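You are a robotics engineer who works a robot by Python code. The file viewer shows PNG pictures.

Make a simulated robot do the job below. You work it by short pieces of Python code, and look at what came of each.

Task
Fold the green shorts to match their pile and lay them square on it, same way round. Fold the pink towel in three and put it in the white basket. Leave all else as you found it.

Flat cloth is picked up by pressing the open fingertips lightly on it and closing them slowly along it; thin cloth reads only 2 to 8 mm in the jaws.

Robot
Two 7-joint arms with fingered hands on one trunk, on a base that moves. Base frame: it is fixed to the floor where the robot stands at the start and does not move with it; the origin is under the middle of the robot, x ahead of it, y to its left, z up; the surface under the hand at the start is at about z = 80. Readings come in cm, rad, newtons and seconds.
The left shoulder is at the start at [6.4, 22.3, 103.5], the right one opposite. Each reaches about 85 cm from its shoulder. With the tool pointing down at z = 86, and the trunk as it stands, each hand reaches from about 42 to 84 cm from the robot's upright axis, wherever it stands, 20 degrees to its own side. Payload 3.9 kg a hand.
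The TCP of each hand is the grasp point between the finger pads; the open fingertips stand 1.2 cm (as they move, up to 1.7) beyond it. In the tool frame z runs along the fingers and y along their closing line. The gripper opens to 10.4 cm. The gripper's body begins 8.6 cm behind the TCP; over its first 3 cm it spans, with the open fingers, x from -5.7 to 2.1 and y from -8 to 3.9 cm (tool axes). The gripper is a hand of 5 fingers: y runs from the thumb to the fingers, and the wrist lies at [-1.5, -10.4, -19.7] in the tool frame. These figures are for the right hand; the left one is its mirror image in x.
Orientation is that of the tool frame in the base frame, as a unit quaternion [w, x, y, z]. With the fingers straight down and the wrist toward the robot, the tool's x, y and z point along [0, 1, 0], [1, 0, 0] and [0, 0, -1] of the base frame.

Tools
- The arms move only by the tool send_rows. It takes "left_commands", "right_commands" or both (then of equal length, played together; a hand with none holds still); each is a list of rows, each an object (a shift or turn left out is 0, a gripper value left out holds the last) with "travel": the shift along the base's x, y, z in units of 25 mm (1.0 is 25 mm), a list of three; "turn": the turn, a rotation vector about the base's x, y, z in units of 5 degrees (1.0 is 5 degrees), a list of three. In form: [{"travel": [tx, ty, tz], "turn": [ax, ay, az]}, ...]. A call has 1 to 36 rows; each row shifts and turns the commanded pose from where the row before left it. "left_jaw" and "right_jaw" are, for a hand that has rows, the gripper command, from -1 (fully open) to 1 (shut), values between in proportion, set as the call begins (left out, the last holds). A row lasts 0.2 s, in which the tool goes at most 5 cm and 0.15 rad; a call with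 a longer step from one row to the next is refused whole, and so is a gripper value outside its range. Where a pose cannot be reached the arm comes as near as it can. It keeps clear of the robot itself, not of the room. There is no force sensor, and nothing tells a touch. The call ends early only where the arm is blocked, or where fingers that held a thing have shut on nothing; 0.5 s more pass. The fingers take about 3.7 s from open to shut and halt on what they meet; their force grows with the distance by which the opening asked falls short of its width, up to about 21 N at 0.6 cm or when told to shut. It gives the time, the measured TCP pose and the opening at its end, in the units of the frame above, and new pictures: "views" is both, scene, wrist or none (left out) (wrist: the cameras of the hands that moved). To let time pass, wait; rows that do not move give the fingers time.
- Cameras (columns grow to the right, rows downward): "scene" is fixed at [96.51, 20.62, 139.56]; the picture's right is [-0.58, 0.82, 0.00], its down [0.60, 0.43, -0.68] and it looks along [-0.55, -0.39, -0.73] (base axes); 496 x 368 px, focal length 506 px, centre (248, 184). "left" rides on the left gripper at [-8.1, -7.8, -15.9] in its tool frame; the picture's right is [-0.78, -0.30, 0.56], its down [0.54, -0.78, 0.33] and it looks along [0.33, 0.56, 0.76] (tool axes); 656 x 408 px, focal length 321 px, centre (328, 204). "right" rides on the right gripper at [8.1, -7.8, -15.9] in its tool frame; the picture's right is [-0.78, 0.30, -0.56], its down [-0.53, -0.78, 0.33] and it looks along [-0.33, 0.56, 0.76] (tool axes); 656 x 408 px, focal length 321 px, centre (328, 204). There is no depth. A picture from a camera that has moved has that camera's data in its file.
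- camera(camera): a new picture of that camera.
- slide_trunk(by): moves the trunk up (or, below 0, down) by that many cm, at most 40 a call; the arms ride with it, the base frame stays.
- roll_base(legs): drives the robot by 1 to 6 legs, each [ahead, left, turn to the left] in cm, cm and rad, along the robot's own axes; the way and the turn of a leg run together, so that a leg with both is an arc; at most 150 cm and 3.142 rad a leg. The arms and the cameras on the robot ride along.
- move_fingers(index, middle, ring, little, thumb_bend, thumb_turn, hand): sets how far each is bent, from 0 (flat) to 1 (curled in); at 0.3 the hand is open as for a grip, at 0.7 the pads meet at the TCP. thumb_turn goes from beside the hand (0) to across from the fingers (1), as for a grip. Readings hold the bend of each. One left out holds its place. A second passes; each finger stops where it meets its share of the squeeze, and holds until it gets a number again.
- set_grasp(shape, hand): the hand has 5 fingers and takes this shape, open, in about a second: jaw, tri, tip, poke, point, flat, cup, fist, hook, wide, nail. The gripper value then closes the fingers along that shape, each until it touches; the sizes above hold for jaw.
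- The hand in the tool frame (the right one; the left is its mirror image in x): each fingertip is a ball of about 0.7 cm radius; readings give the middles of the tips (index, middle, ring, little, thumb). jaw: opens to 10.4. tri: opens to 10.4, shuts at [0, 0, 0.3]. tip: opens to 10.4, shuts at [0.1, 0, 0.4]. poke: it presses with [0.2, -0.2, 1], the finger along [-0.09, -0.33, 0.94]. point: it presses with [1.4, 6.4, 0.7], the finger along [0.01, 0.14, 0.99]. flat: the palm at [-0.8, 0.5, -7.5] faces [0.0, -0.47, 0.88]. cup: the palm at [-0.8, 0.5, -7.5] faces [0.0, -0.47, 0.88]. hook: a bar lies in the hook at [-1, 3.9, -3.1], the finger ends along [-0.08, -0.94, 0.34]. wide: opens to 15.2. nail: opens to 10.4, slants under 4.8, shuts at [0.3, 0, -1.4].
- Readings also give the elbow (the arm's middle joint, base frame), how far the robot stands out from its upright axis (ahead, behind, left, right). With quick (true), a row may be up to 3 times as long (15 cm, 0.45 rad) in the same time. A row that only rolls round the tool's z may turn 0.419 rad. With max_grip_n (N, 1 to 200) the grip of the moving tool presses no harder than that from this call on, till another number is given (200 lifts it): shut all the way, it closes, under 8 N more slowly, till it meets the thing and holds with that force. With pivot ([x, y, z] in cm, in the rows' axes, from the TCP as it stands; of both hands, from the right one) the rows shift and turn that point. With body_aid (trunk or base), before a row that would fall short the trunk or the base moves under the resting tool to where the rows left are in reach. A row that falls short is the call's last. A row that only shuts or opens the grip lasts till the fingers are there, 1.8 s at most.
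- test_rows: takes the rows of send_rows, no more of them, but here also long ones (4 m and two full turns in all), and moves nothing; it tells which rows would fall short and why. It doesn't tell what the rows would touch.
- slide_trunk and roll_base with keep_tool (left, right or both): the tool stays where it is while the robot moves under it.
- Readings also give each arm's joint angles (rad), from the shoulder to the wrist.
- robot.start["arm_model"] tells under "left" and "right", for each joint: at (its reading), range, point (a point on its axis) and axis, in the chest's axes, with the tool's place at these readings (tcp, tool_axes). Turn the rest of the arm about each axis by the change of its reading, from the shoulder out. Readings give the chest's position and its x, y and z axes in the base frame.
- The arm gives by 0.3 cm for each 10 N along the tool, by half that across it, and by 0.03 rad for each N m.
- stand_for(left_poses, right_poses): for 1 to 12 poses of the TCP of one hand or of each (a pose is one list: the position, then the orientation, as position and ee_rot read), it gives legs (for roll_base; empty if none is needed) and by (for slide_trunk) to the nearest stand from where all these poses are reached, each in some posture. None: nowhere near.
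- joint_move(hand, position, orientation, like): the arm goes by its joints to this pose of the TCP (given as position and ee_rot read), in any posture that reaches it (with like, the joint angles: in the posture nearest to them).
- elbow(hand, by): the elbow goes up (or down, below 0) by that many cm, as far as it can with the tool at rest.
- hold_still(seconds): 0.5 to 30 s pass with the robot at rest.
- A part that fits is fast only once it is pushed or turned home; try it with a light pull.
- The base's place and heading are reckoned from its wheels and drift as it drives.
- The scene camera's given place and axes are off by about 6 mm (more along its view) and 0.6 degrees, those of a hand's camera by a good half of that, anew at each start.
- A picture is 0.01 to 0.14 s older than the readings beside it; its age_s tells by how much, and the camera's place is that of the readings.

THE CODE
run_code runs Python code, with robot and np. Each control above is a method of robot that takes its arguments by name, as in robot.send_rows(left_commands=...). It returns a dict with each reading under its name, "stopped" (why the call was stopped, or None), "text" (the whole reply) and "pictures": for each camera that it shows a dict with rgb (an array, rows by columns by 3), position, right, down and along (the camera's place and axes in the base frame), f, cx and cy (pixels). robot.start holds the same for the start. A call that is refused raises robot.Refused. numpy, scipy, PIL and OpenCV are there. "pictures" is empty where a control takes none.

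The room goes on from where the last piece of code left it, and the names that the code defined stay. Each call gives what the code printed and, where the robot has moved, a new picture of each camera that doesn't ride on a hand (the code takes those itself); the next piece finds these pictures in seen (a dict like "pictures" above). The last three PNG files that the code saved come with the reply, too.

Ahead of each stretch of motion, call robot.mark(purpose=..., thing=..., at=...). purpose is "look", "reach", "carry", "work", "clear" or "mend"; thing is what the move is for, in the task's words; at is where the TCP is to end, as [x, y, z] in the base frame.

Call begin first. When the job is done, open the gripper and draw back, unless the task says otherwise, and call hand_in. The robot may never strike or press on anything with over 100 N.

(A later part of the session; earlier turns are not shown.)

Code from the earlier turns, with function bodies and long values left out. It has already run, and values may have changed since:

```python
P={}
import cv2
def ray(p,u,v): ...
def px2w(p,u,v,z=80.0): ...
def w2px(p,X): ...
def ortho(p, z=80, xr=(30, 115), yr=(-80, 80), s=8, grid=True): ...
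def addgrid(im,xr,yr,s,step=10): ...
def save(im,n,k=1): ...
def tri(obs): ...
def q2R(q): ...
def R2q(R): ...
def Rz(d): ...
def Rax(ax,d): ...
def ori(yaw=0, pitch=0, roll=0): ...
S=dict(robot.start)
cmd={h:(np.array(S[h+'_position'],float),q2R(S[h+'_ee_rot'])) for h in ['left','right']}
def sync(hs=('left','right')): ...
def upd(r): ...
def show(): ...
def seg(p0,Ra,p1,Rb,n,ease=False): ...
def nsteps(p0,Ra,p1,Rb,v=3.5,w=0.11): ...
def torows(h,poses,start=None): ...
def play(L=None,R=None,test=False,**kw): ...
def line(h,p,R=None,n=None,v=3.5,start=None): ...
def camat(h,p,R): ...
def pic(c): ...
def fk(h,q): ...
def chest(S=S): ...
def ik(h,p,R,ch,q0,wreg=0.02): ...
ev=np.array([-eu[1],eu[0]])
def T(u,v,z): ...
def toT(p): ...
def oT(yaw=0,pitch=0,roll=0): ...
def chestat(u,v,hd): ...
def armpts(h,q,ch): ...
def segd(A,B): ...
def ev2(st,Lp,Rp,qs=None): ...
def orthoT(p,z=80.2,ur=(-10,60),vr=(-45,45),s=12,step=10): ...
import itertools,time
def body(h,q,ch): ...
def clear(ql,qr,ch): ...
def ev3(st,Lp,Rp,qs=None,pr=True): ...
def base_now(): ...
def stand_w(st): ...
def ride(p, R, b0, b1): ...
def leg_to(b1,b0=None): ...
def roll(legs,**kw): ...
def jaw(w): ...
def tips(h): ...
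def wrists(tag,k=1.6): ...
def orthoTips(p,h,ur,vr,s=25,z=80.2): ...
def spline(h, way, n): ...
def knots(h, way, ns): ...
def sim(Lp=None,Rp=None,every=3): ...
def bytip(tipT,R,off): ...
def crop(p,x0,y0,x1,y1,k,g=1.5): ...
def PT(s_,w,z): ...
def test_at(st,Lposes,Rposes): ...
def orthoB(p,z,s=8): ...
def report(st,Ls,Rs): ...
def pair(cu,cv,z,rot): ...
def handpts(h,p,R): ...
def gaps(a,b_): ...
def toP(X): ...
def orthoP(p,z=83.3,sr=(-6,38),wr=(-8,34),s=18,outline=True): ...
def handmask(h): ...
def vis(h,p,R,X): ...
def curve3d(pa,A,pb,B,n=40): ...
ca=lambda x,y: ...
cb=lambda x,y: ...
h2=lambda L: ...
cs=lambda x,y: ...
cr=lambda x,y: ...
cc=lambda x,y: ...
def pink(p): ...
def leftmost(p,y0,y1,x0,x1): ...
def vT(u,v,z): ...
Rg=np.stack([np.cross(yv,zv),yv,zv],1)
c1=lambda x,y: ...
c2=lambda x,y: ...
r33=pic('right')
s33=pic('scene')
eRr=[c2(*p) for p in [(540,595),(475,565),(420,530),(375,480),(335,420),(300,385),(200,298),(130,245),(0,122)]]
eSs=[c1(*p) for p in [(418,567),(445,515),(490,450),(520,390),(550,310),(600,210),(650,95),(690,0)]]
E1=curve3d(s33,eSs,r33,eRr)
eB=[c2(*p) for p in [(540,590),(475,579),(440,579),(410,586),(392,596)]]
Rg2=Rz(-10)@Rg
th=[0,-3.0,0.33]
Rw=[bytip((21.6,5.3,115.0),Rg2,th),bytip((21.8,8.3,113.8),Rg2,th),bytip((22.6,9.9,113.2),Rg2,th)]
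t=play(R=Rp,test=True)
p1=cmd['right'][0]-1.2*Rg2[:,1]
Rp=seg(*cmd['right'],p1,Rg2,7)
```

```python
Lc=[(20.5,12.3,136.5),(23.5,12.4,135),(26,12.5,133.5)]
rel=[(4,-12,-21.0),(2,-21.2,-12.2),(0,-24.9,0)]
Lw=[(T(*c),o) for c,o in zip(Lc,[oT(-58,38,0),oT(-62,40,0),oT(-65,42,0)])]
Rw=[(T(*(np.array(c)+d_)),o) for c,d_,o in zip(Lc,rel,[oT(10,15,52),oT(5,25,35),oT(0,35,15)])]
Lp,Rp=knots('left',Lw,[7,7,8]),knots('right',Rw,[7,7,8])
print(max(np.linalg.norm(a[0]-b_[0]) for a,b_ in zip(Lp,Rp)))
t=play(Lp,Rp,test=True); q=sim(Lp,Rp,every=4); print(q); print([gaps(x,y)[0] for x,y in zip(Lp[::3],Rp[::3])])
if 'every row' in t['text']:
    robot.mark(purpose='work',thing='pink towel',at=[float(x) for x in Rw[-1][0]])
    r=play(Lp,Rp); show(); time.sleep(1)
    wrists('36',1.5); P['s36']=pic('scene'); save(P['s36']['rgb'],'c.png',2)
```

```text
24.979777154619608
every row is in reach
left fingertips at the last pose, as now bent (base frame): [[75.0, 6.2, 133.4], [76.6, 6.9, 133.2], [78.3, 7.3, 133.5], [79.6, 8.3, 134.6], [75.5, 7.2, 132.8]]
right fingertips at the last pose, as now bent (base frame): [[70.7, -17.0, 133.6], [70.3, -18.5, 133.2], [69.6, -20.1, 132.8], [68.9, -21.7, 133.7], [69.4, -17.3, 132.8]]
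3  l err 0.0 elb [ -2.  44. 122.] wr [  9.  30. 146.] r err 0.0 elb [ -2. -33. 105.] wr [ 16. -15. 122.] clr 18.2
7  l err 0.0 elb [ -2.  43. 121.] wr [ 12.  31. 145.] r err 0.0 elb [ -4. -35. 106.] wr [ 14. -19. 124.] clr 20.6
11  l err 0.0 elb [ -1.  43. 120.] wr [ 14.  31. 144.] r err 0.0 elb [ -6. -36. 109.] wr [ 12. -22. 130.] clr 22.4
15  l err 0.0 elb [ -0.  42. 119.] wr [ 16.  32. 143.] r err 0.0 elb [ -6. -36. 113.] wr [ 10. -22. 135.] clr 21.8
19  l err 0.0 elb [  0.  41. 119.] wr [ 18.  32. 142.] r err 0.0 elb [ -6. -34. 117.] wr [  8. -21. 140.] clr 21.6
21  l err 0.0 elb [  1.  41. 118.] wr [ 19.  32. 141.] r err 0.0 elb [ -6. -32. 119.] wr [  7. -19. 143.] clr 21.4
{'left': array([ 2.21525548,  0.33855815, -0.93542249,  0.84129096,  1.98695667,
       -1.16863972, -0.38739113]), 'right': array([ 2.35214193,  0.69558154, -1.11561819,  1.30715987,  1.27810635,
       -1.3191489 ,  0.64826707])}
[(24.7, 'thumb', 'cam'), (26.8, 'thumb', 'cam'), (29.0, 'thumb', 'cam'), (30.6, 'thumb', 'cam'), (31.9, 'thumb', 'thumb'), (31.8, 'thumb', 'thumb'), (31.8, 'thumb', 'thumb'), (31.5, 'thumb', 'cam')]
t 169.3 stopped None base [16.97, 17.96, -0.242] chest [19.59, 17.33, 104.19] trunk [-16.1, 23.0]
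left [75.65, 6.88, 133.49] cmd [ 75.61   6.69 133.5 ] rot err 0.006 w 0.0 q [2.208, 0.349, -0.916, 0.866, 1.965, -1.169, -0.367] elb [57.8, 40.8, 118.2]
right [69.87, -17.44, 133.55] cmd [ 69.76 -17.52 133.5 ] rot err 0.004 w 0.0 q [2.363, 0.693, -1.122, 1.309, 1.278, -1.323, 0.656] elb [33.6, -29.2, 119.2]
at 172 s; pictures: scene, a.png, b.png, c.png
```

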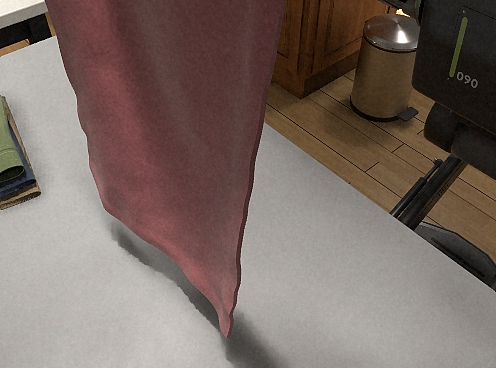

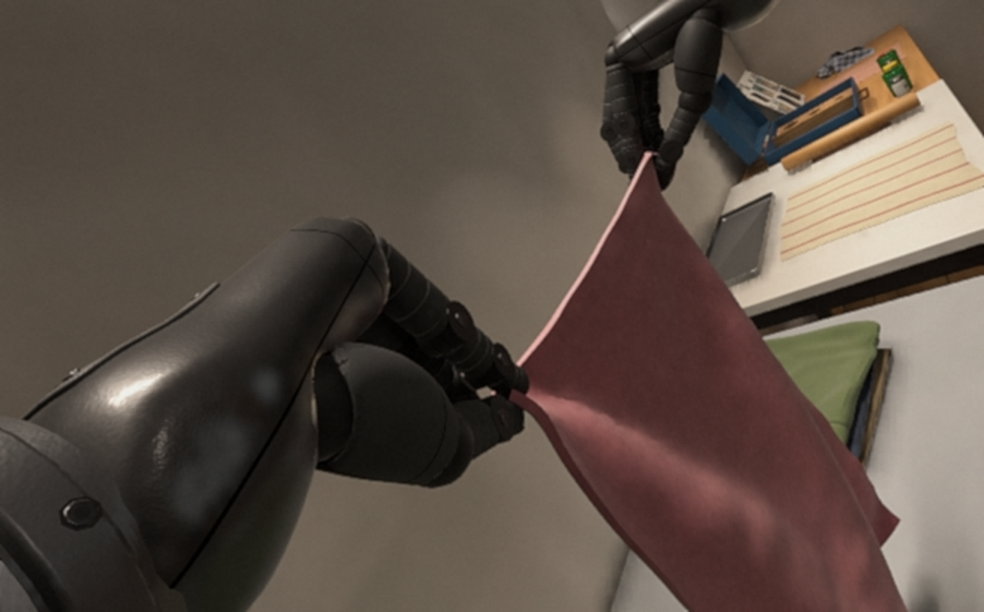

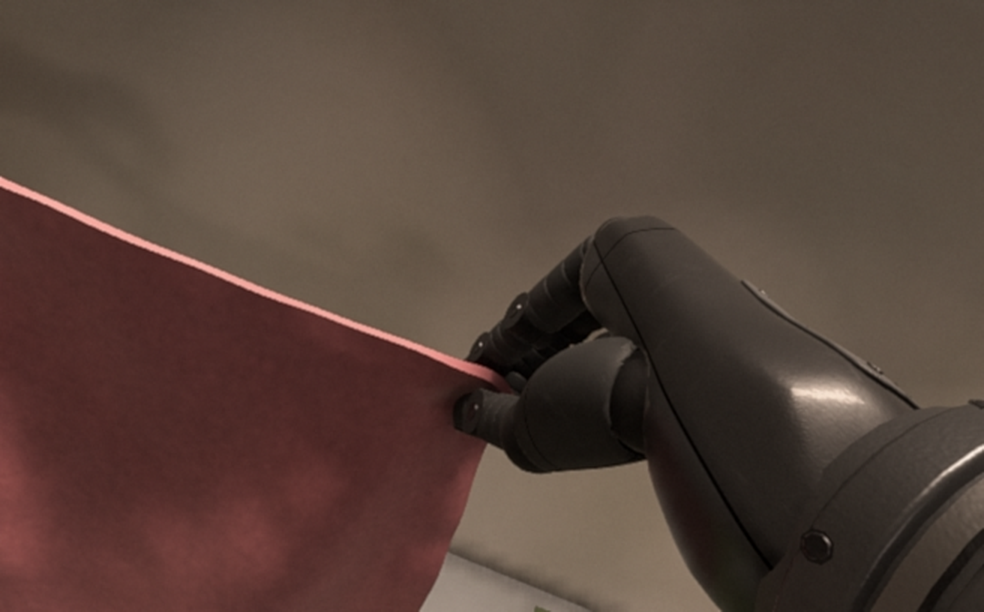

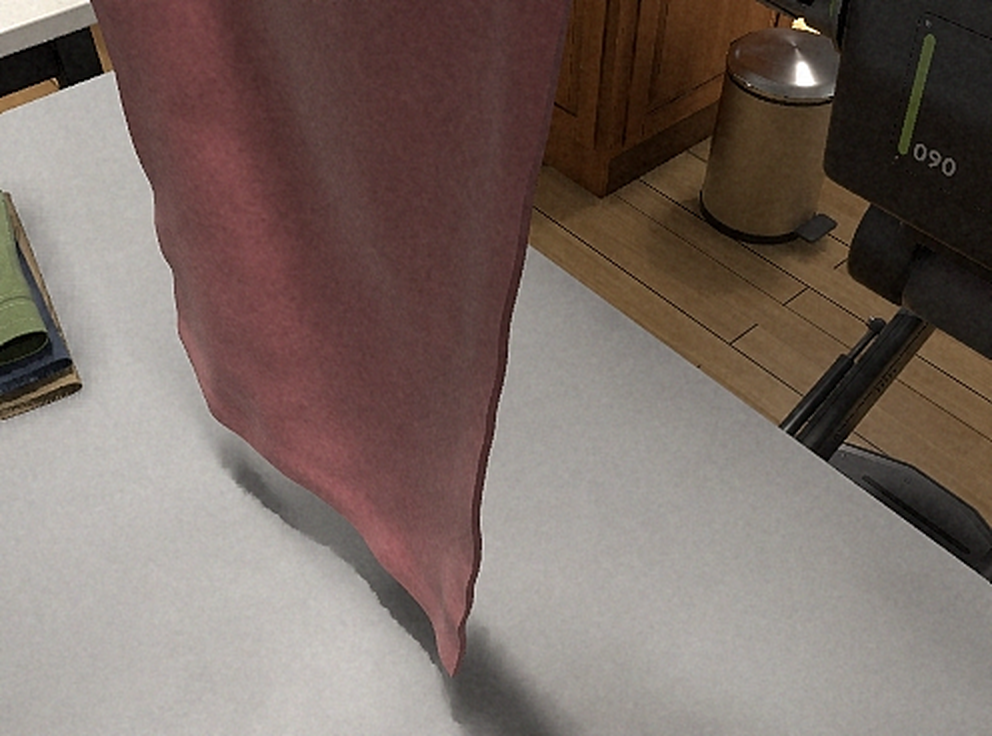

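```python
hv=12.5
Lw=[(T(43,hv,131.5),oT(-35,55,0))]; Rw=[(T(43,-hv,131.5),oT(0,55,8))]
Lp1,Rp1=line('left',*Lw[0],n=10),line('right',*Rw[0],n=10)
sv=dict(cmd); cmd['left'],cmd['right']=Lp1[-1],Rp1[-1]
Lw=[(T(39.5,hv,128),oT(-40,50,0)),(T(22,hv,112),oT(-62,32,0)),(T(6,hv,96.5),oT(-80,18,0))]
Rw=[(T(39.5,-hv,128),oT(0,50,8)),(T(22,-hv,112),oT(5,20,10)),(T(6,-hv,96.5),oT(12,-10,10))]
Lp2,Rp2=knots('left',Lw,[3,10,11]),knots('right',Rw,[3,10,11]); cmd.update(sv)
t=play(Lp1+Lp2,Rp1+Rp2,test=True); q=sim(Lp1+Lp2,Rp1+Rp2,every=5); print(q); print([gaps(x,y)[0] for x,y in zip((Lp1+Lp2)[::4],(Rp1+Rp2)[::4])])
```

```text
every row is in reach
left fingertips at the last pose, as now bent (base frame): [[55.4, 11.2, 96.2], [57.3, 12.0, 96.2], [58.9, 11.4, 96.4], [60.4, 11.5, 97.7], [56.2, 12.2, 96.0]]
right fingertips at the last pose, as now bent (base frame): [[50.9, -12.2, 96.0], [50.7, -13.8, 95.9], [50.1, -15.5, 96.0], [50.5, -17.1, 97.0], [49.5, -12.8, 96.3]]
4  l err 0.0 elb [  2.  40. 117.] wr [ 22.  30. 138.] r err 0.0 elb [ -4. -31. 117.] wr [ 14. -18. 139.] clr 21.9
9  l err 0.0 elb [  3.  36. 117.] wr [ 26.  26. 134.] r err 0.0 elb [ -1. -27. 116.] wr [ 21. -17. 134.] clr 16.6
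14  l err 0.0 elb [  2.  43. 114.] wr [ 22.  29. 131.] r err 0.0 elb [ -3. -32. 114.] wr [ 16. -17. 132.] clr 19.6
19  l err 0.0 elb [ -0.  49. 110.] wr [ 17.  30. 126.] r err 0.0 elb [ -7. -37. 112.] wr [  9. -18. 129.] clr 20.9
24  l err 0.0 elb [ -2.  53. 107.] wr [ 12.  30. 121.] r err 0.0 elb [-11. -40. 110.] wr [  5. -19. 125.] clr 20.0
29  l err 0.0 elb [ -4.  55. 105.] wr [  8.  30. 116.] r err 0.0 elb [-14. -42. 108.] wr [  2. -19. 121.] clr 19.0
33  l err 0.0 elb [ -5.  56. 104.] wr [  5.  29. 112.] r err 0.0 elb [-15. -43. 107.] wr [  0. -19. 117.] clr 18.2
{'left': array([ 1.73768985,  0.88958587, -1.23698111,  2.16682617,  1.83707181,
       -0.88378651, -0.11293239]), 'right': array([ 1.99266935,  1.22161222, -1.31362228,  2.22768618,  1.67992515,
       -1.46406281,  0.90297292])}
[(31.1, 'thumb', 'cam'), (28.5, 'cam', 'cam'), (23.4, 'cam', 'cam'), (24.2, 'cam', 'cam'), (27.5, 'cam', 'cam'), (29.8, 'thumb', 'cam'), (30.2, 'palm', 'cam'), (29.4, 'palm', 'cam'), (28.3, 'palm', 'cam')]
at 173 s; pictures: scene
```

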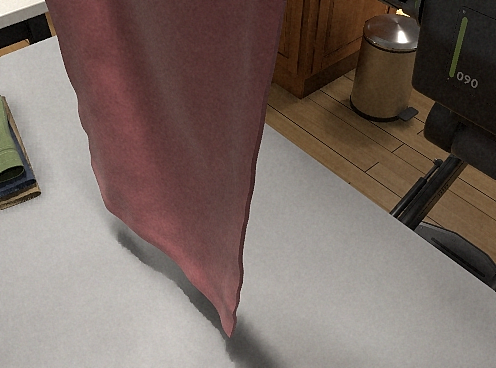

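```python
show()
for nm,Lp in [('L1',Lp1),('R1',Rp1),('L2',Lp2),('R2',Rp2)]:
    print(nm,len(Lp))
    for p,R in Lp: print('  ',np.round(toT(p),1))
p=pic('scene'); save(p['rgb'],'s.png',2)
```

```text
t 169.3 stopped None base [16.97, 17.96, -0.242] chest [19.59, 17.33, 104.19] trunk [-16.1, 23.0]
left [75.65, 6.88, 133.49] cmd [ 75.61   6.69 133.5 ] rot err 0.006 w 0.0 q [2.208, 0.349, -0.916, 0.866, 1.965, -1.169, -0.367] elb [57.8, 40.8, 118.2]
right [69.87, -17.44, 133.55] cmd [ 69.76 -17.52 133.5 ] rot err 0.004 w 0.0 q [2.363, 0.693, -1.122, 1.309, 1.278, -1.323, 0.656] elb [33.6, -29.2, 119.2]
L1 10
   [27.1 12.5]
   [28.6 12.5]
   [30.4 12.5]
   [32.4 12.5]
   [34.5 12.5]
   [36.6 12.5]
   [38.6 12.5]
   [40.4 12.5]
   [41.9 12.5]
   [43.  12.5]
R1 10
   [ 27.1 -12.4]
   [ 28.6 -12.4]
   [ 30.4 -12.4]
   [ 32.4 -12.4]
   [ 34.5 -12.4]
   [ 36.6 -12.5]
   [ 38.6 -12.5]
   [ 40.4 -12.5]
   [ 41.9 -12.5]
   [ 43.  -12.5]
L2 24
   [41.9 12.5]
   [40.8 12.5]
   [39.5 12.5]
   [38.1 12.5]
   [36.5 12.5]
   [34.7 12.5]
   [32.9 12.5]
   [31.  12.5]
   [29.2 12.5]
   [27.3 12.5]
   [25.4 12.5]
   [23.7 12.5]
   [22.  12.5]
   [20.4 12.5]
   [18.9 12.5]
   [17.3 12.5]
   [15.8 12.5]
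   [14.3 12.5]
   [12.9 12.5]
   [11.4 12.5]
   [10.  12.5]
   [ 8.7 12.5]
   [ 7.3 12.5]
   [ 6.  12.5]
R2 24
   [ 41.9 -12.5]
   [ 40.8 -12.5]
   [ 39.5 -12.5]
   [ 38.1 -12.5]
   [ 36.5 -12.5]
   [ 34.7 -12.5]
   [ 32.9 -12.5]
   [ 31.  -12.5]
   [ 29.2 -12.5]
   [ 27.3 -12.5]
   [ 25.4 -12.5]
   [ 23.7 -12.5]
   [ 22.  -12.5]
   [ 20.4 -12.5]
   [ 18.9 -12.5]
   [ 17.3 -12.5]
   [ 15.8 -12.5]
   [ 14.3 -12.5]
   [ 12.9 -12.5]
   [ 11.4 -12.5]
   [ 10.  -12.5]
   [  8.7 -12.5]
   [  7.3 -12.5]
   [  6.  -12.5]
at 173 s; pictures: s.png
```

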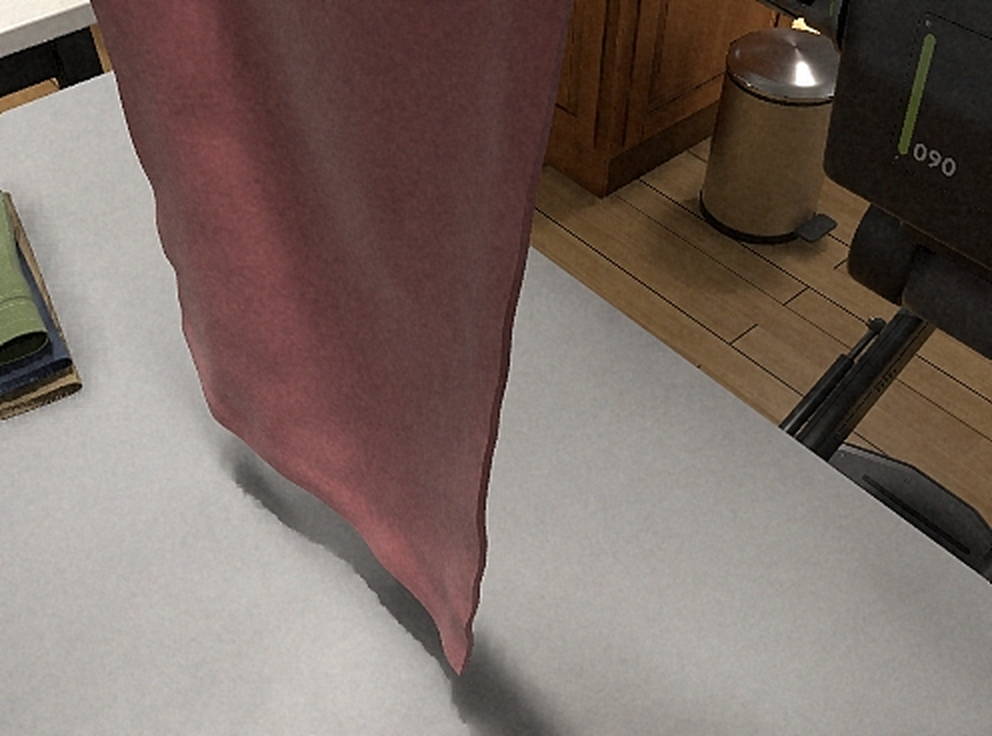

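```python
robot.mark(purpose='work',thing='pink towel',at=[float(x) for x in Rp2[-1][0]])
r=play(Lp1+[Lp1[-1]]*3,Rp1+[Rp1[-1]]*3)
P['s_l1']=pic('scene')
r=play(Lp2[:12],Rp2[:12])
show()
wrists('l2',1.4)
P['s_l2']=pic('scene'); save(P['s_l2']['rgb'],'s.png',2)
```

```text
t 179.5 stopped None base [16.97, 17.96, -0.242] chest [19.63, 17.3, 104.13] trunk [-16.1, 23.0]
left [73.32, 7.43, 113.54] cmd [ 73.33   7.24 113.54] rot err 0.004 w 0.0 q [1.946, 0.695, -1.164, 1.607, 1.806, -0.848, -0.052] elb [58.3, 50.9, 109.1]
right [67.55, -16.88, 113.57] cmd [ 67.45 -17.06 113.54] rot err 0.004 w 0.0 q [2.084, 0.96, -1.19, 1.813, 1.278, -1.292, 0.836] elb [30.0, -34.8, 110.6]
at 180 s; pictures: scene, a.png, b.png, s.png
```

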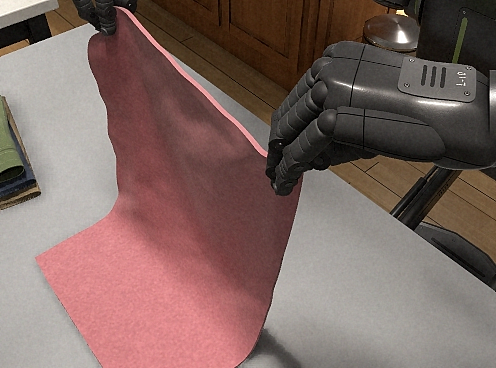

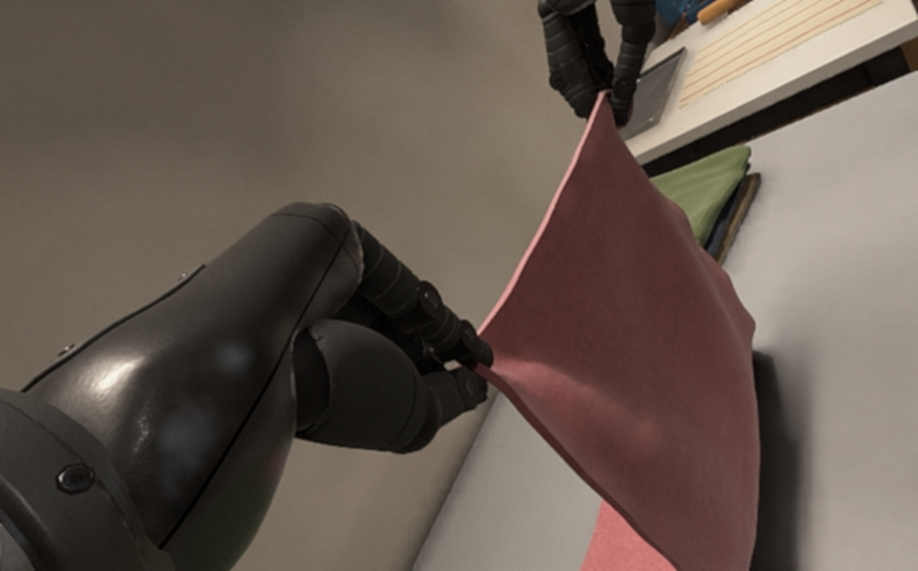

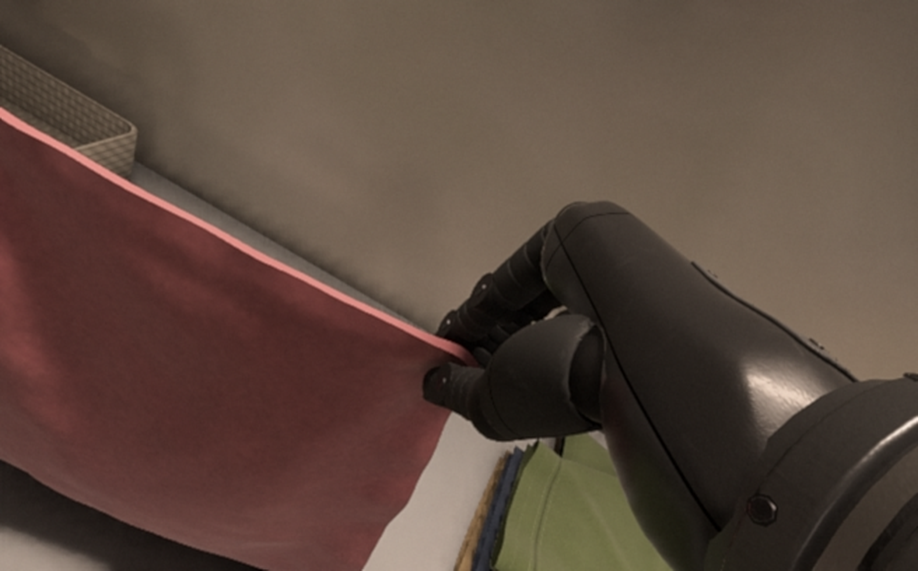

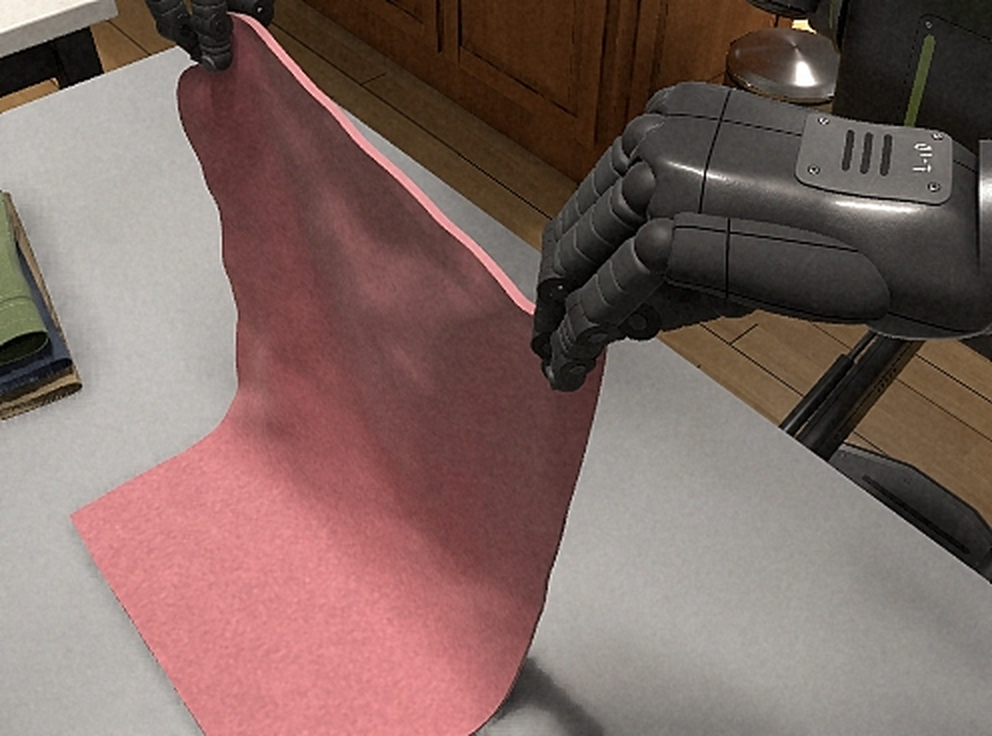

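```python
p=P['s_l2']
save(orthoT(p,80.3,(0,55),(-30,30),14,5),'o.png')
for px in [(36,257),(70,310),(101,366),(108,212),(70,238)]:
    X=px2w(p,px,80.3) if True else None
    print(px,np.round(toT(X),2))
```

```text
Traceback (most recent call last):
  File "code85", line 5, in <module>
    X=px2w(p,px,80.3) if True else None
      ~~~~^^^^^^^^^^^
  File "code2", line 8, in px2w
    d=ray(p,u,v); t=(z-p['position'][2])/d[2]
  File "code2", line 5, in ray
    d=p['along']+p['right']*(u-p['cx'])/p['f']+p['down']*(v-p['cy'])/p['f']
                             ~^~~~~~~~
TypeError: unsupported operand type(s) for -: 'tuple' and 'float'
at 180 s; pictures: o.png
```

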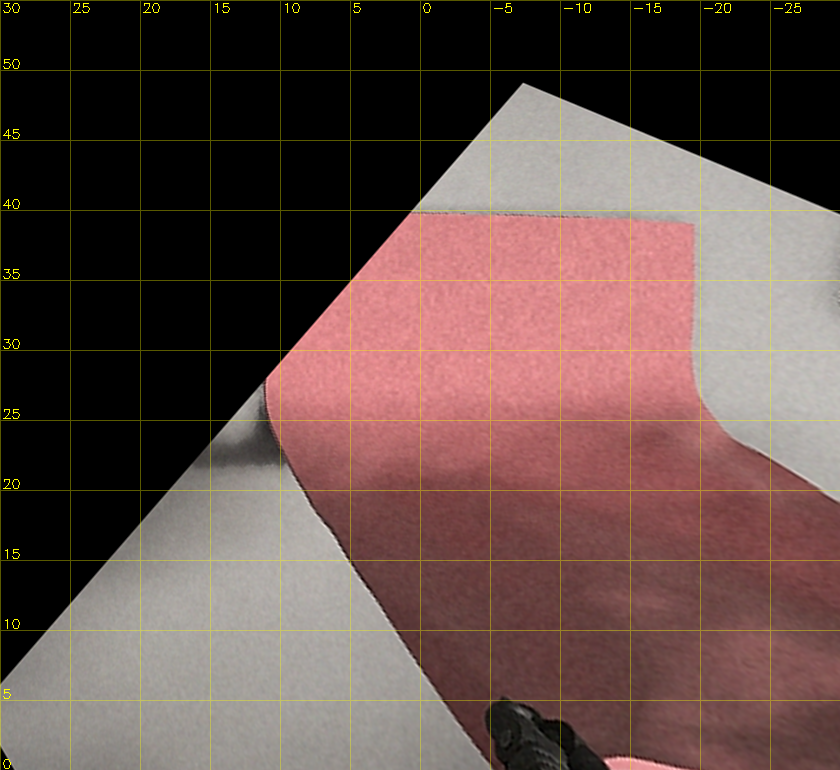

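```python
print([ (np.round(toT(p),1).tolist(),round(p[2],1)) for p,R in Lp2[11:]])
Lq=knots('left',[(T(15.5,11.0,104.5),oT(-76,26,0)),(T(6.5,9.9,95.8),oT(-80,18,0))],[6,7])
Rq=knots('right',[(T(15.5,-14.0,104.5),Rp2[17][1]),(T(6.5,-15.1,95.8),oT(12,-10,10))],[6,7])
t=play(Lq,Rq,test=True); sim(Lq,Rq)
```

```text
[([23.7, 12.5], np.float64(113.5)), ([22.0, 12.5], np.float64(112.0)), ([20.4, 12.5], np.float64(110.5)), ([18.9, 12.5], np.float64(109.0)), ([17.3, 12.5], np.float64(107.6)), ([15.8, 12.5], np.float64(106.1)), ([14.3, 12.5], np.float64(104.7)), ([12.9, 12.5], np.float64(103.3)), ([11.4, 12.5], np.float64(101.9)), ([10.0, 12.5], np.float64(100.5)), ([8.7, 12.5], np.float64(99.2)), ([7.3, 12.5], np.float64(97.8)), ([6.0, 12.5], np.float64(96.5))]
every row is in reach
left fingertips at the last pose, as now bent (base frame): [[55.3, 8.5, 95.5], [57.2, 9.4, 95.5], [58.7, 8.7, 95.7], [60.2, 8.8, 97.0], [56.1, 9.5, 95.3]]
right fingertips at the last pose, as now bent (base frame): [[50.8, -14.9, 95.3], [50.5, -16.5, 95.2], [50.0, -18.2, 95.3], [50.4, -19.8, 96.3], [49.4, -15.4, 95.6]]
2  l err 0.0 elb [ -1.  52. 107.] wr [ 14.  30. 121.] r err 0.0 elb [-11. -40. 109.] wr [  5. -20. 125.] clr 19.9
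5  l err 0.0 elb [ -2.  53. 105.] wr [ 13.  29. 118.] r err 0.0 elb [-13. -42. 108.] wr [  4. -21. 122.] clr 19.2
8  l err 0.0 elb [ -2.  54. 104.] wr [  9.  28. 115.] r err 0.0 elb [-15. -43. 107.] wr [  2. -21. 120.] clr 18.8
11  l err 0.0 elb [ -3.  54. 104.] wr [  6.  26. 112.] r err 0.0 elb [-16. -43. 106.] wr [  1. -21. 117.] clr 18.3
12  l err 0.0 elb [ -3.  54. 104.] wr [  5.  26. 111.] r err 0.0 elb [-17. -44. 106.] wr [  1. -21. 116.] clr 18.2
at 181 s; pictures: scene
```

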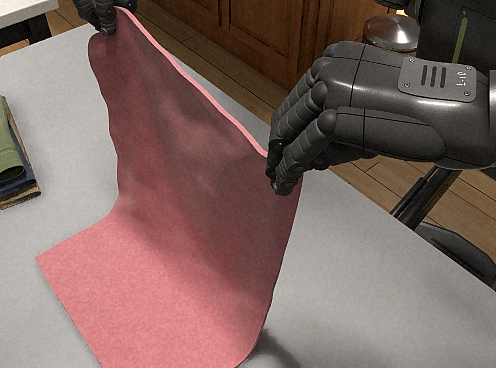

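```python
robot.mark(purpose='work',thing='pink towel',at=[float(x) for x in Rq[-1][0]])
r=play(Lq,Rq)
show()
wrists('l3',1.4)
P['s_l3']=pic('scene'); 
a=cv2.resize(P['s_l3']['rgb'],None,fx=1.8,fy=1.8,interpolation=cv2.INTER_CUBIC); b=orthoT(P['s_l3'],80.3,(-5,50),(-30,25),12,5)
H=max(a.shape[0],b.shape[0]); im=np.zeros((H,a.shape[1]+b.shape[1],3),np.uint8); im[:a.shape[0],:a.shape[1]]=a; im[:b.shape[0],a.shape[1]:]=b
save(im,'s.png')
```

```text
t 184.9 stopped None base [16.97, 17.96, -0.242] chest [19.46, 17.32, 104.24] trunk [-16.1, 23.0]
left [55.99, 8.86, 95.83] cmd [56.05  8.74 95.8 ] rot err 0.004 w 0.0 q [1.742, 0.817, -1.271, 2.154, 1.754, -0.853, -0.042] elb [57.1, 54.2, 103.8]
right [50.3, -15.46, 95.89] cmd [ 50.17 -15.56  95.8 ] rot err 0.002 w 0.0 q [1.934, 1.281, -1.274, 2.203, 1.674, -1.461, 0.817] elb [20.9, -37.7, 106.1]
at 185 s; pictures: scene, a.png, b.png, s.png
```

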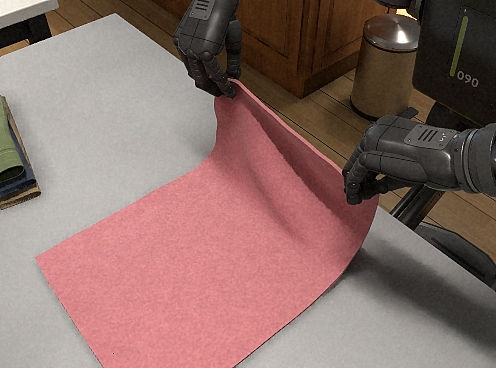

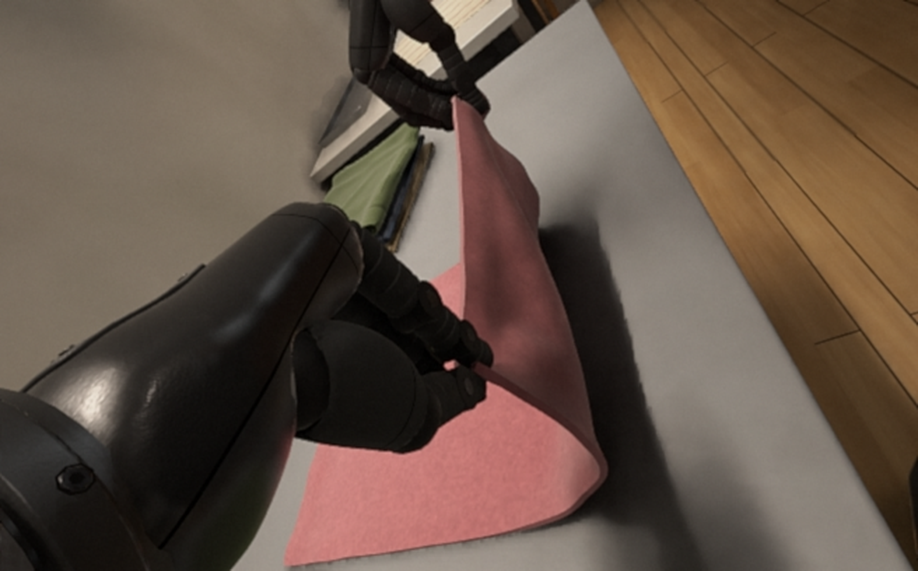

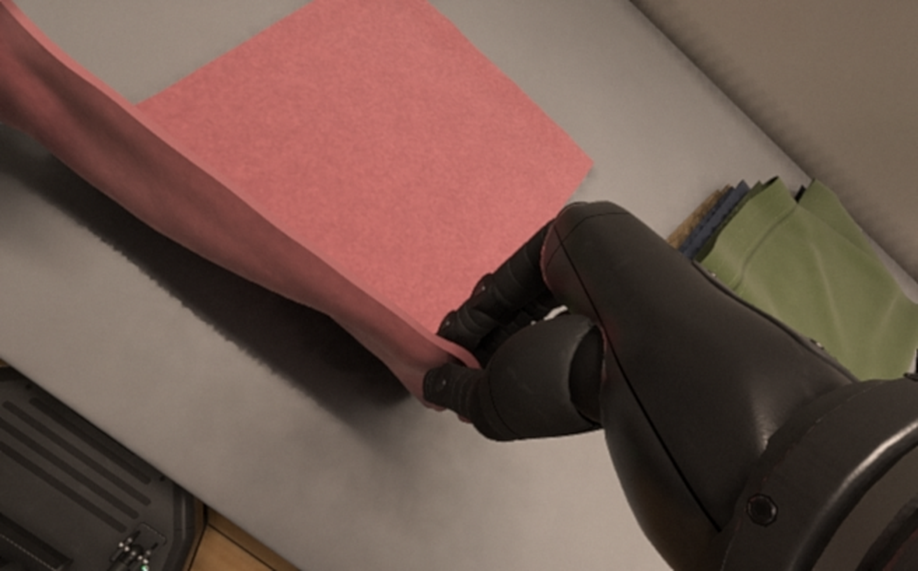

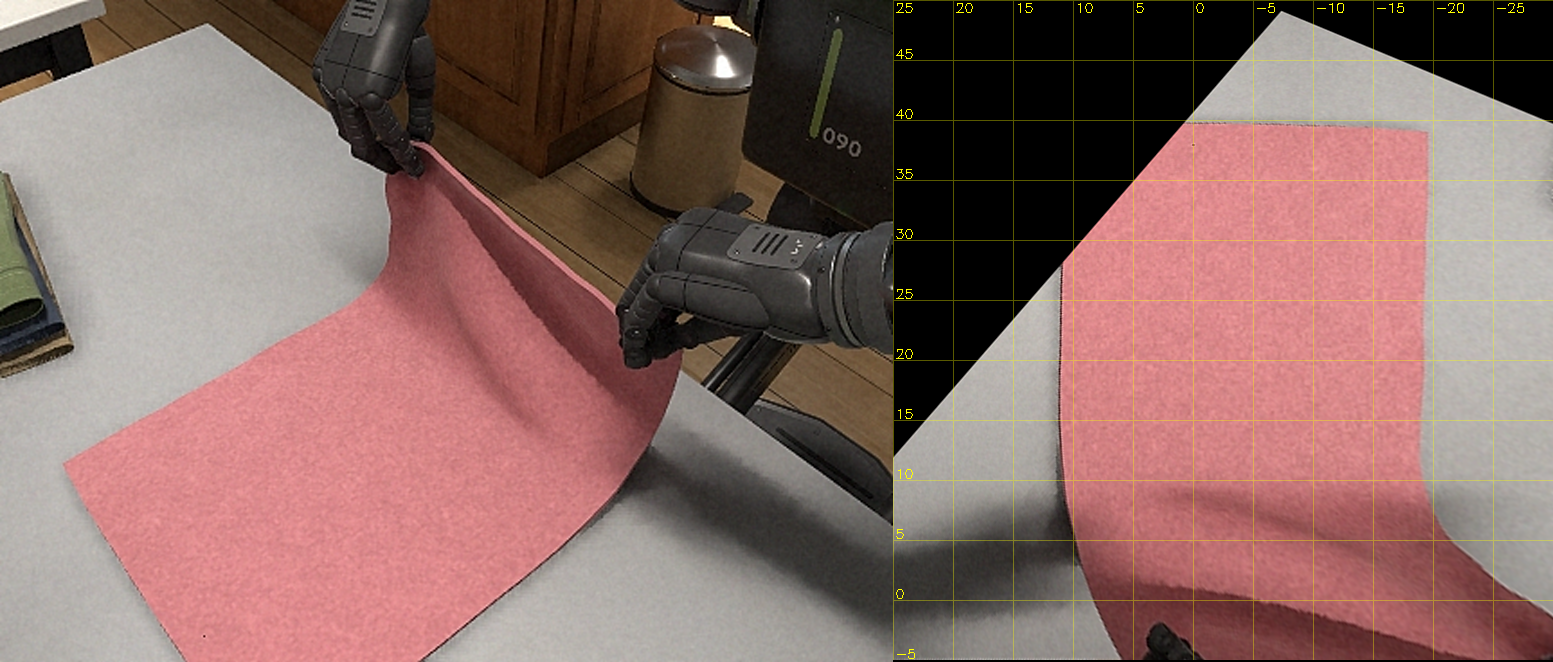

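```python
a=orthoT(P['leftl3'],80.3,(-5,50),(-30,25),12,5); b=orthoT(P['rightl3'],80.3,(-5,50),(-30,25),12,5)
save(np.hstack([a,b]),'o.png')
save(crop(P['leftl3'],280,40,460,408,3),'a.png')
save(crop(P['s_l3'],180,60,400,368,4,1.3),'b.png')
```

```text
at 185 s; pictures: o.png, a.png, b.png
```

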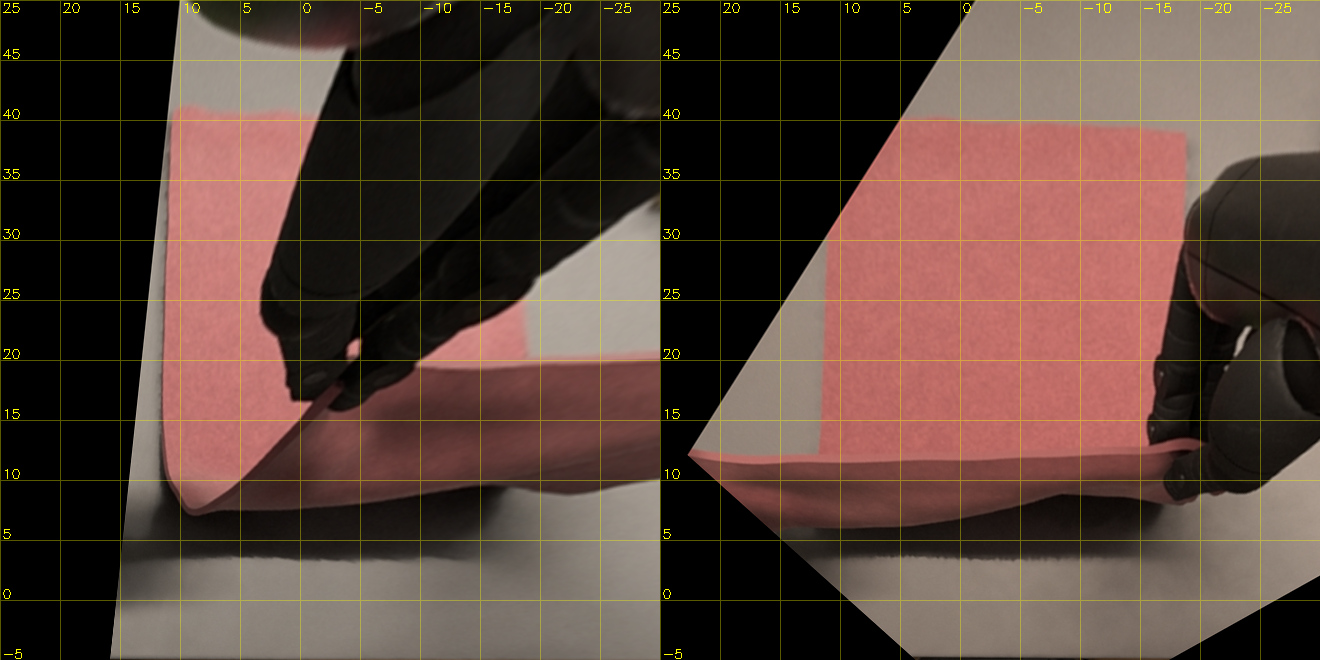

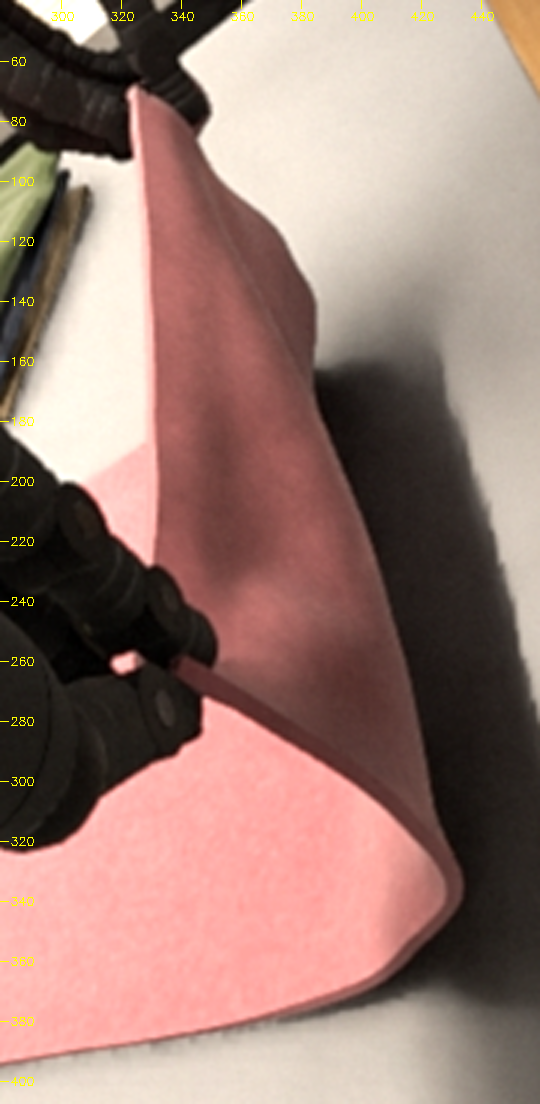

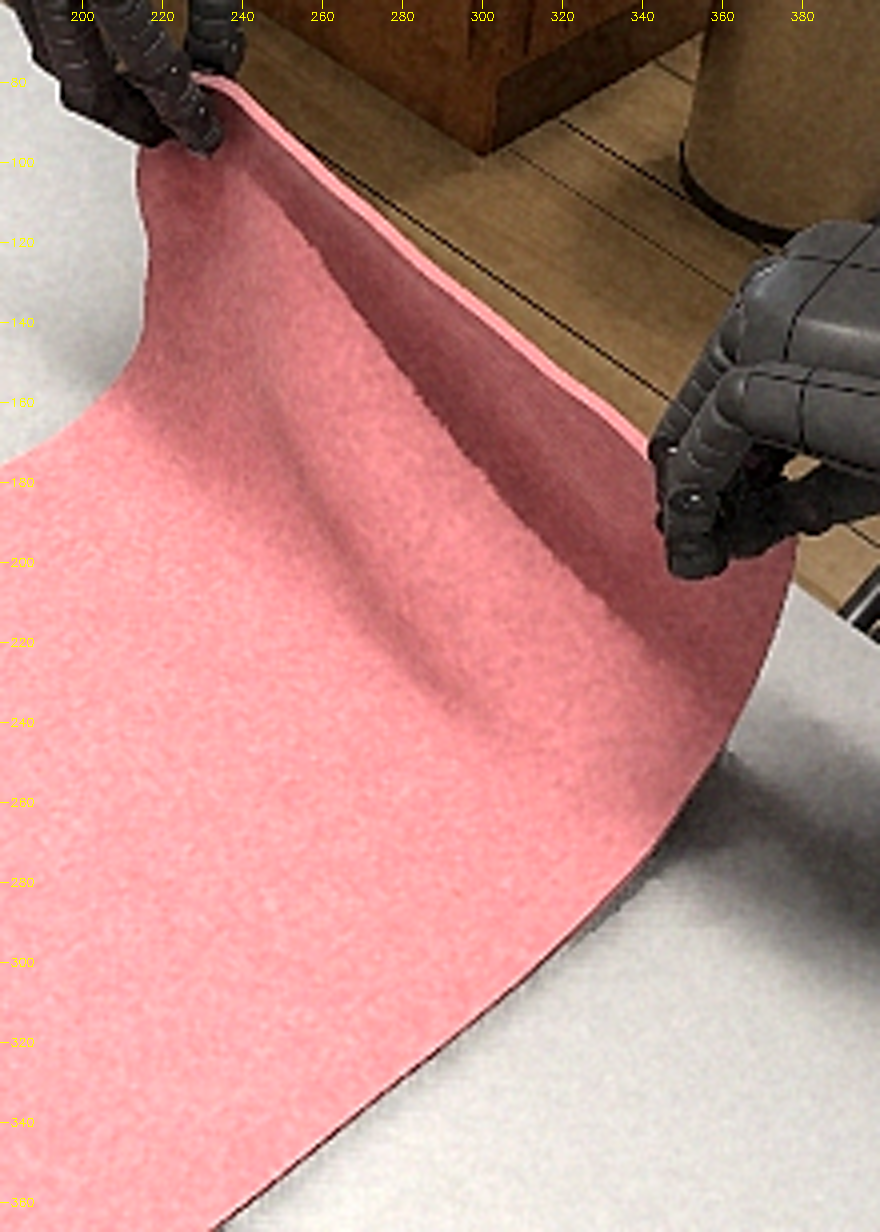

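```python
A=[(300,390),(340,384),(370,378),(400,369),(415,357),(428,345),(430,334),(423,320),(405,301),(385,288),(365,276),(346,265),(338,261)]
B=[(233,366),(270,338),(310,303),(340,275),(358,249),(370,225),(377,203),(378,192),(375,183)]
c=curve3d(P['leftl3'],A,P['s_l3'],B); print(c)
print(tips('left'),tips('right'))
# left edge points assuming they lie in the vertical plane v≈11
p=P['leftl3']; pts=[]
for a in A:
    d=ray(p,*a); v0=toT(p['position'])[1]; dv=d[:2]@ev
    for vv in (11.2,):
        X=p['position']+d*(vv-v0)/dv; pts.append(np.r_[toT(X),X[2]])
print(np.round(pts,1)); print(toT(p['position']),p['position'][2])
```

```text
[[22.4 11.4 80.9  0.7]
 [20.7  9.9 76.2  1.5]
 [19.2  8.5 72.1  1.4]
 [17.4  6.8 67.5  0. ]
 [ 8.6 10.9 81.5  0. ]
 [ 6.7 10.7 82.9  0. ]
 [ 5.6 10.7 84.9  0. ]
 [ 4.9 10.8 87.5  0. ]
 [ 4.5 10.8 90.7  0. ]
 [ 4.7 10.8 92.9  0. ]
 [ 5.  10.8 94.6  0. ]
 [ 5.4 10.5 95.9  0. ]
 [ 5.6 10.4 96.4  0. ]]
[[ 5.72  9.47 95.53]
 [ 7.41 10.76 95.59]
 [ 9.08 10.51 95.78]
 [10.49 10.88 97.06]
 [ 6.43 10.47 95.36]] [[  6.94 -14.35  95.35]
 [  7.08 -15.93  95.24]
 [  6.94 -17.68  95.3 ]
 [  7.77 -19.18  96.24]
 [  5.73 -15.17  95.64]]
[[23.1 11.2 80.1]
 [18.1 11.2 79.6]
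 [14.5 11.2 79.6]
 [10.8 11.2 80.4]
 [ 8.2 11.2 82.4]
 [ 6.2 11.2 84.1]
 [ 5.2 11.2 86. ]
 [ 4.5 11.2 88.3]
 [ 4.2 11.2 91.4]
 [ 4.4 11.2 93.4]
 [ 4.6 11.2 95.2]
 [ 4.8 11.2 96.7]
 [ 4.9 11.2 97.3]]
[-3.77570617 20.79525049] 108.54
at 185 s; pictures: none, as the robot has not moved
```

```python
print(robot.start['arm_model']['right'].keys() if isinstance(robot.start['arm_model']['right'],dict) else type(robot.start['arm_model']['right']))
am=robot.start['arm_model']
for h in ('left','right'):
    js=am[h]['joints'] if 'joints' in am[h] else am[h]
    try: print(h,[j['range'] for j in js])
    except Exception as e: print(e)
Lf=line('left',T(21.4,10.3,82.9),oT(-98,24,0),n=14)
Rf=line('right',T(19.0,-14.5,82.6),oT(6,-18,6),n=14)
t=play(Lf,Rf,test=True); q=sim(Lf,Rf); print({h:np.round(q[h],2) for h in q})
print([round(float(np.linalg.norm(a[0]-b[0])),2) for a,b in zip(Lf,Rf)])
```

```text
dict_keys(['at', 'range', 'point', 'axis', 'slides', 'tcp', 'tool_axes'])
string indices must be integers, not 'str'
string indices must be integers, not 'str'
every row is in reach
left fingertips at the last pose, as now bent (base frame): [[69.8, 5.6, 82.7], [71.8, 5.8, 82.6], [73.1, 4.7, 82.8], [74.6, 4.5, 84.1], [70.9, 6.1, 82.4]]
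right fingertips at the last pose, as now bent (base frame): [[63.1, -17.3, 82.0], [62.6, -18.8, 82.0], [62.0, -20.5, 82.3], [62.4, -22.1, 83.3], [61.7, -17.7, 82.5]]
2  l err 0.0 elb [ -3.  54. 102.] wr [  9.  26. 109.] r err 0.0 elb [-15. -43. 106.] wr [  3. -21. 115.] clr 18.0
5  l err 0.0 elb [-2. 52. 99.] wr [ 13.  27. 105.] r err 0.0 elb [-13. -42. 105.] wr [  7. -20. 112.] clr 17.5
8  l err 0.0 elb [-1. 50. 96.] wr [ 19.  27. 101.] r err 0.0 elb [-10. -41. 104.] wr [ 11. -19. 108.] clr 16.9
11  l err 0.0 elb [ 0. 47. 94.] wr [23. 27. 98.] r err 0.0 elb [ -8. -39. 103.] wr [ 14. -19. 106.] clr 16.4
13  l err 0.0 elb [ 1. 45. 94.] wr [25. 27. 97.] r err 0.0 elb [ -7. -38. 103.] wr [ 15. -18. 104.] clr 16.2
{'left': array([ 1.39,  0.48, -1.15,  1.26,  2.13, -1.16, -1.17]), 'right': array([ 1.71,  0.96, -1.48,  1.75,  1.41, -1.31,  0.75])}
[24.99, 24.98, 24.97, 24.96, 24.95, 24.94, 24.93, 24.92, 24.92, 24.92, 24.91, 24.92, 24.92, 24.92]
at 185 s; pictures: scene
```

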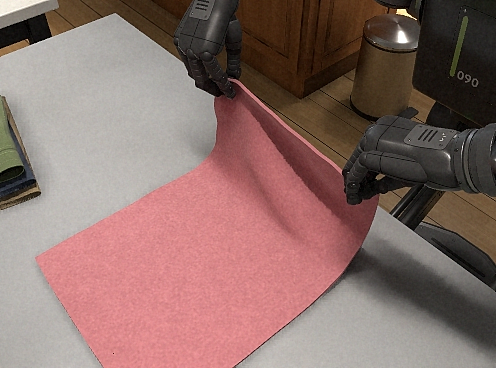

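```python
print(am['left']['range'],am['right']['range'])
robot.mark(purpose='work',thing='pink towel',at=[float(x) for x in Rf[-1][0]])
r=play(Lf,Rf)
show()
def scene2(tag,z=80.5,ur=(-5,50),vr=(-30,25)):
    P['s_'+tag]=pic('scene')
    a=cv2.resize(P['s_'+tag]['rgb'],None,fx=1.8,fy=1.8,interpolation=cv2.INTER_CUBIC); b=orthoT(P['s_'+tag],z,ur,vr,12,5)
    H=max(a.shape[0],b.shape[0]); im=np.zeros((H,a.shape[1]+b.shape[1],3),np.uint8); im[:a.shape[0],:a.shape[1]]=a; im[:b.shape[0],a.shape[1]:]=b
    save(im,'s.png')
wrists('f1',1.5); scene2('f1',80.8)
```

```text
[[-1.15192, 2.96706], [-0.40143, 2.56563], [-2.56563, 2.56563], [0.03491, 2.51327], [-2.86234, 2.86234], [-2.00713, 2.00713], [-3.00197, 3.00197]] [[-1.15192, 2.96706], [-0.40143, 2.56563], [-2.56563, 2.56563], [0.03491, 2.51327], [-2.86234, 2.86234], [-2.00713, 2.00713], [-3.00197, 3.00197]]
t 188.5 stopped None base [16.97, 17.96, -0.242] chest [19.62, 17.28, 104.18] trunk [-16.1, 23.0]
left [70.6, 5.78, 82.88] cmd [70.62  5.63 82.9 ] rot err 0.002 w 0.0 q [1.412, 0.506, -1.185, 1.292, 2.162, -1.14, -1.166] elb [59.2, 45.1, 94.2]
right [62.59, -17.76, 82.62] cmd [ 62.46 -17.91  82.6 ] rot err 0.005 w 0.0 q [1.724, 0.96, -1.491, 1.773, 1.401, -1.312, 0.763] elb [31.3, -35.0, 102.9]
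at 189 s; pictures: scene, a.png, b.png, s.png
```

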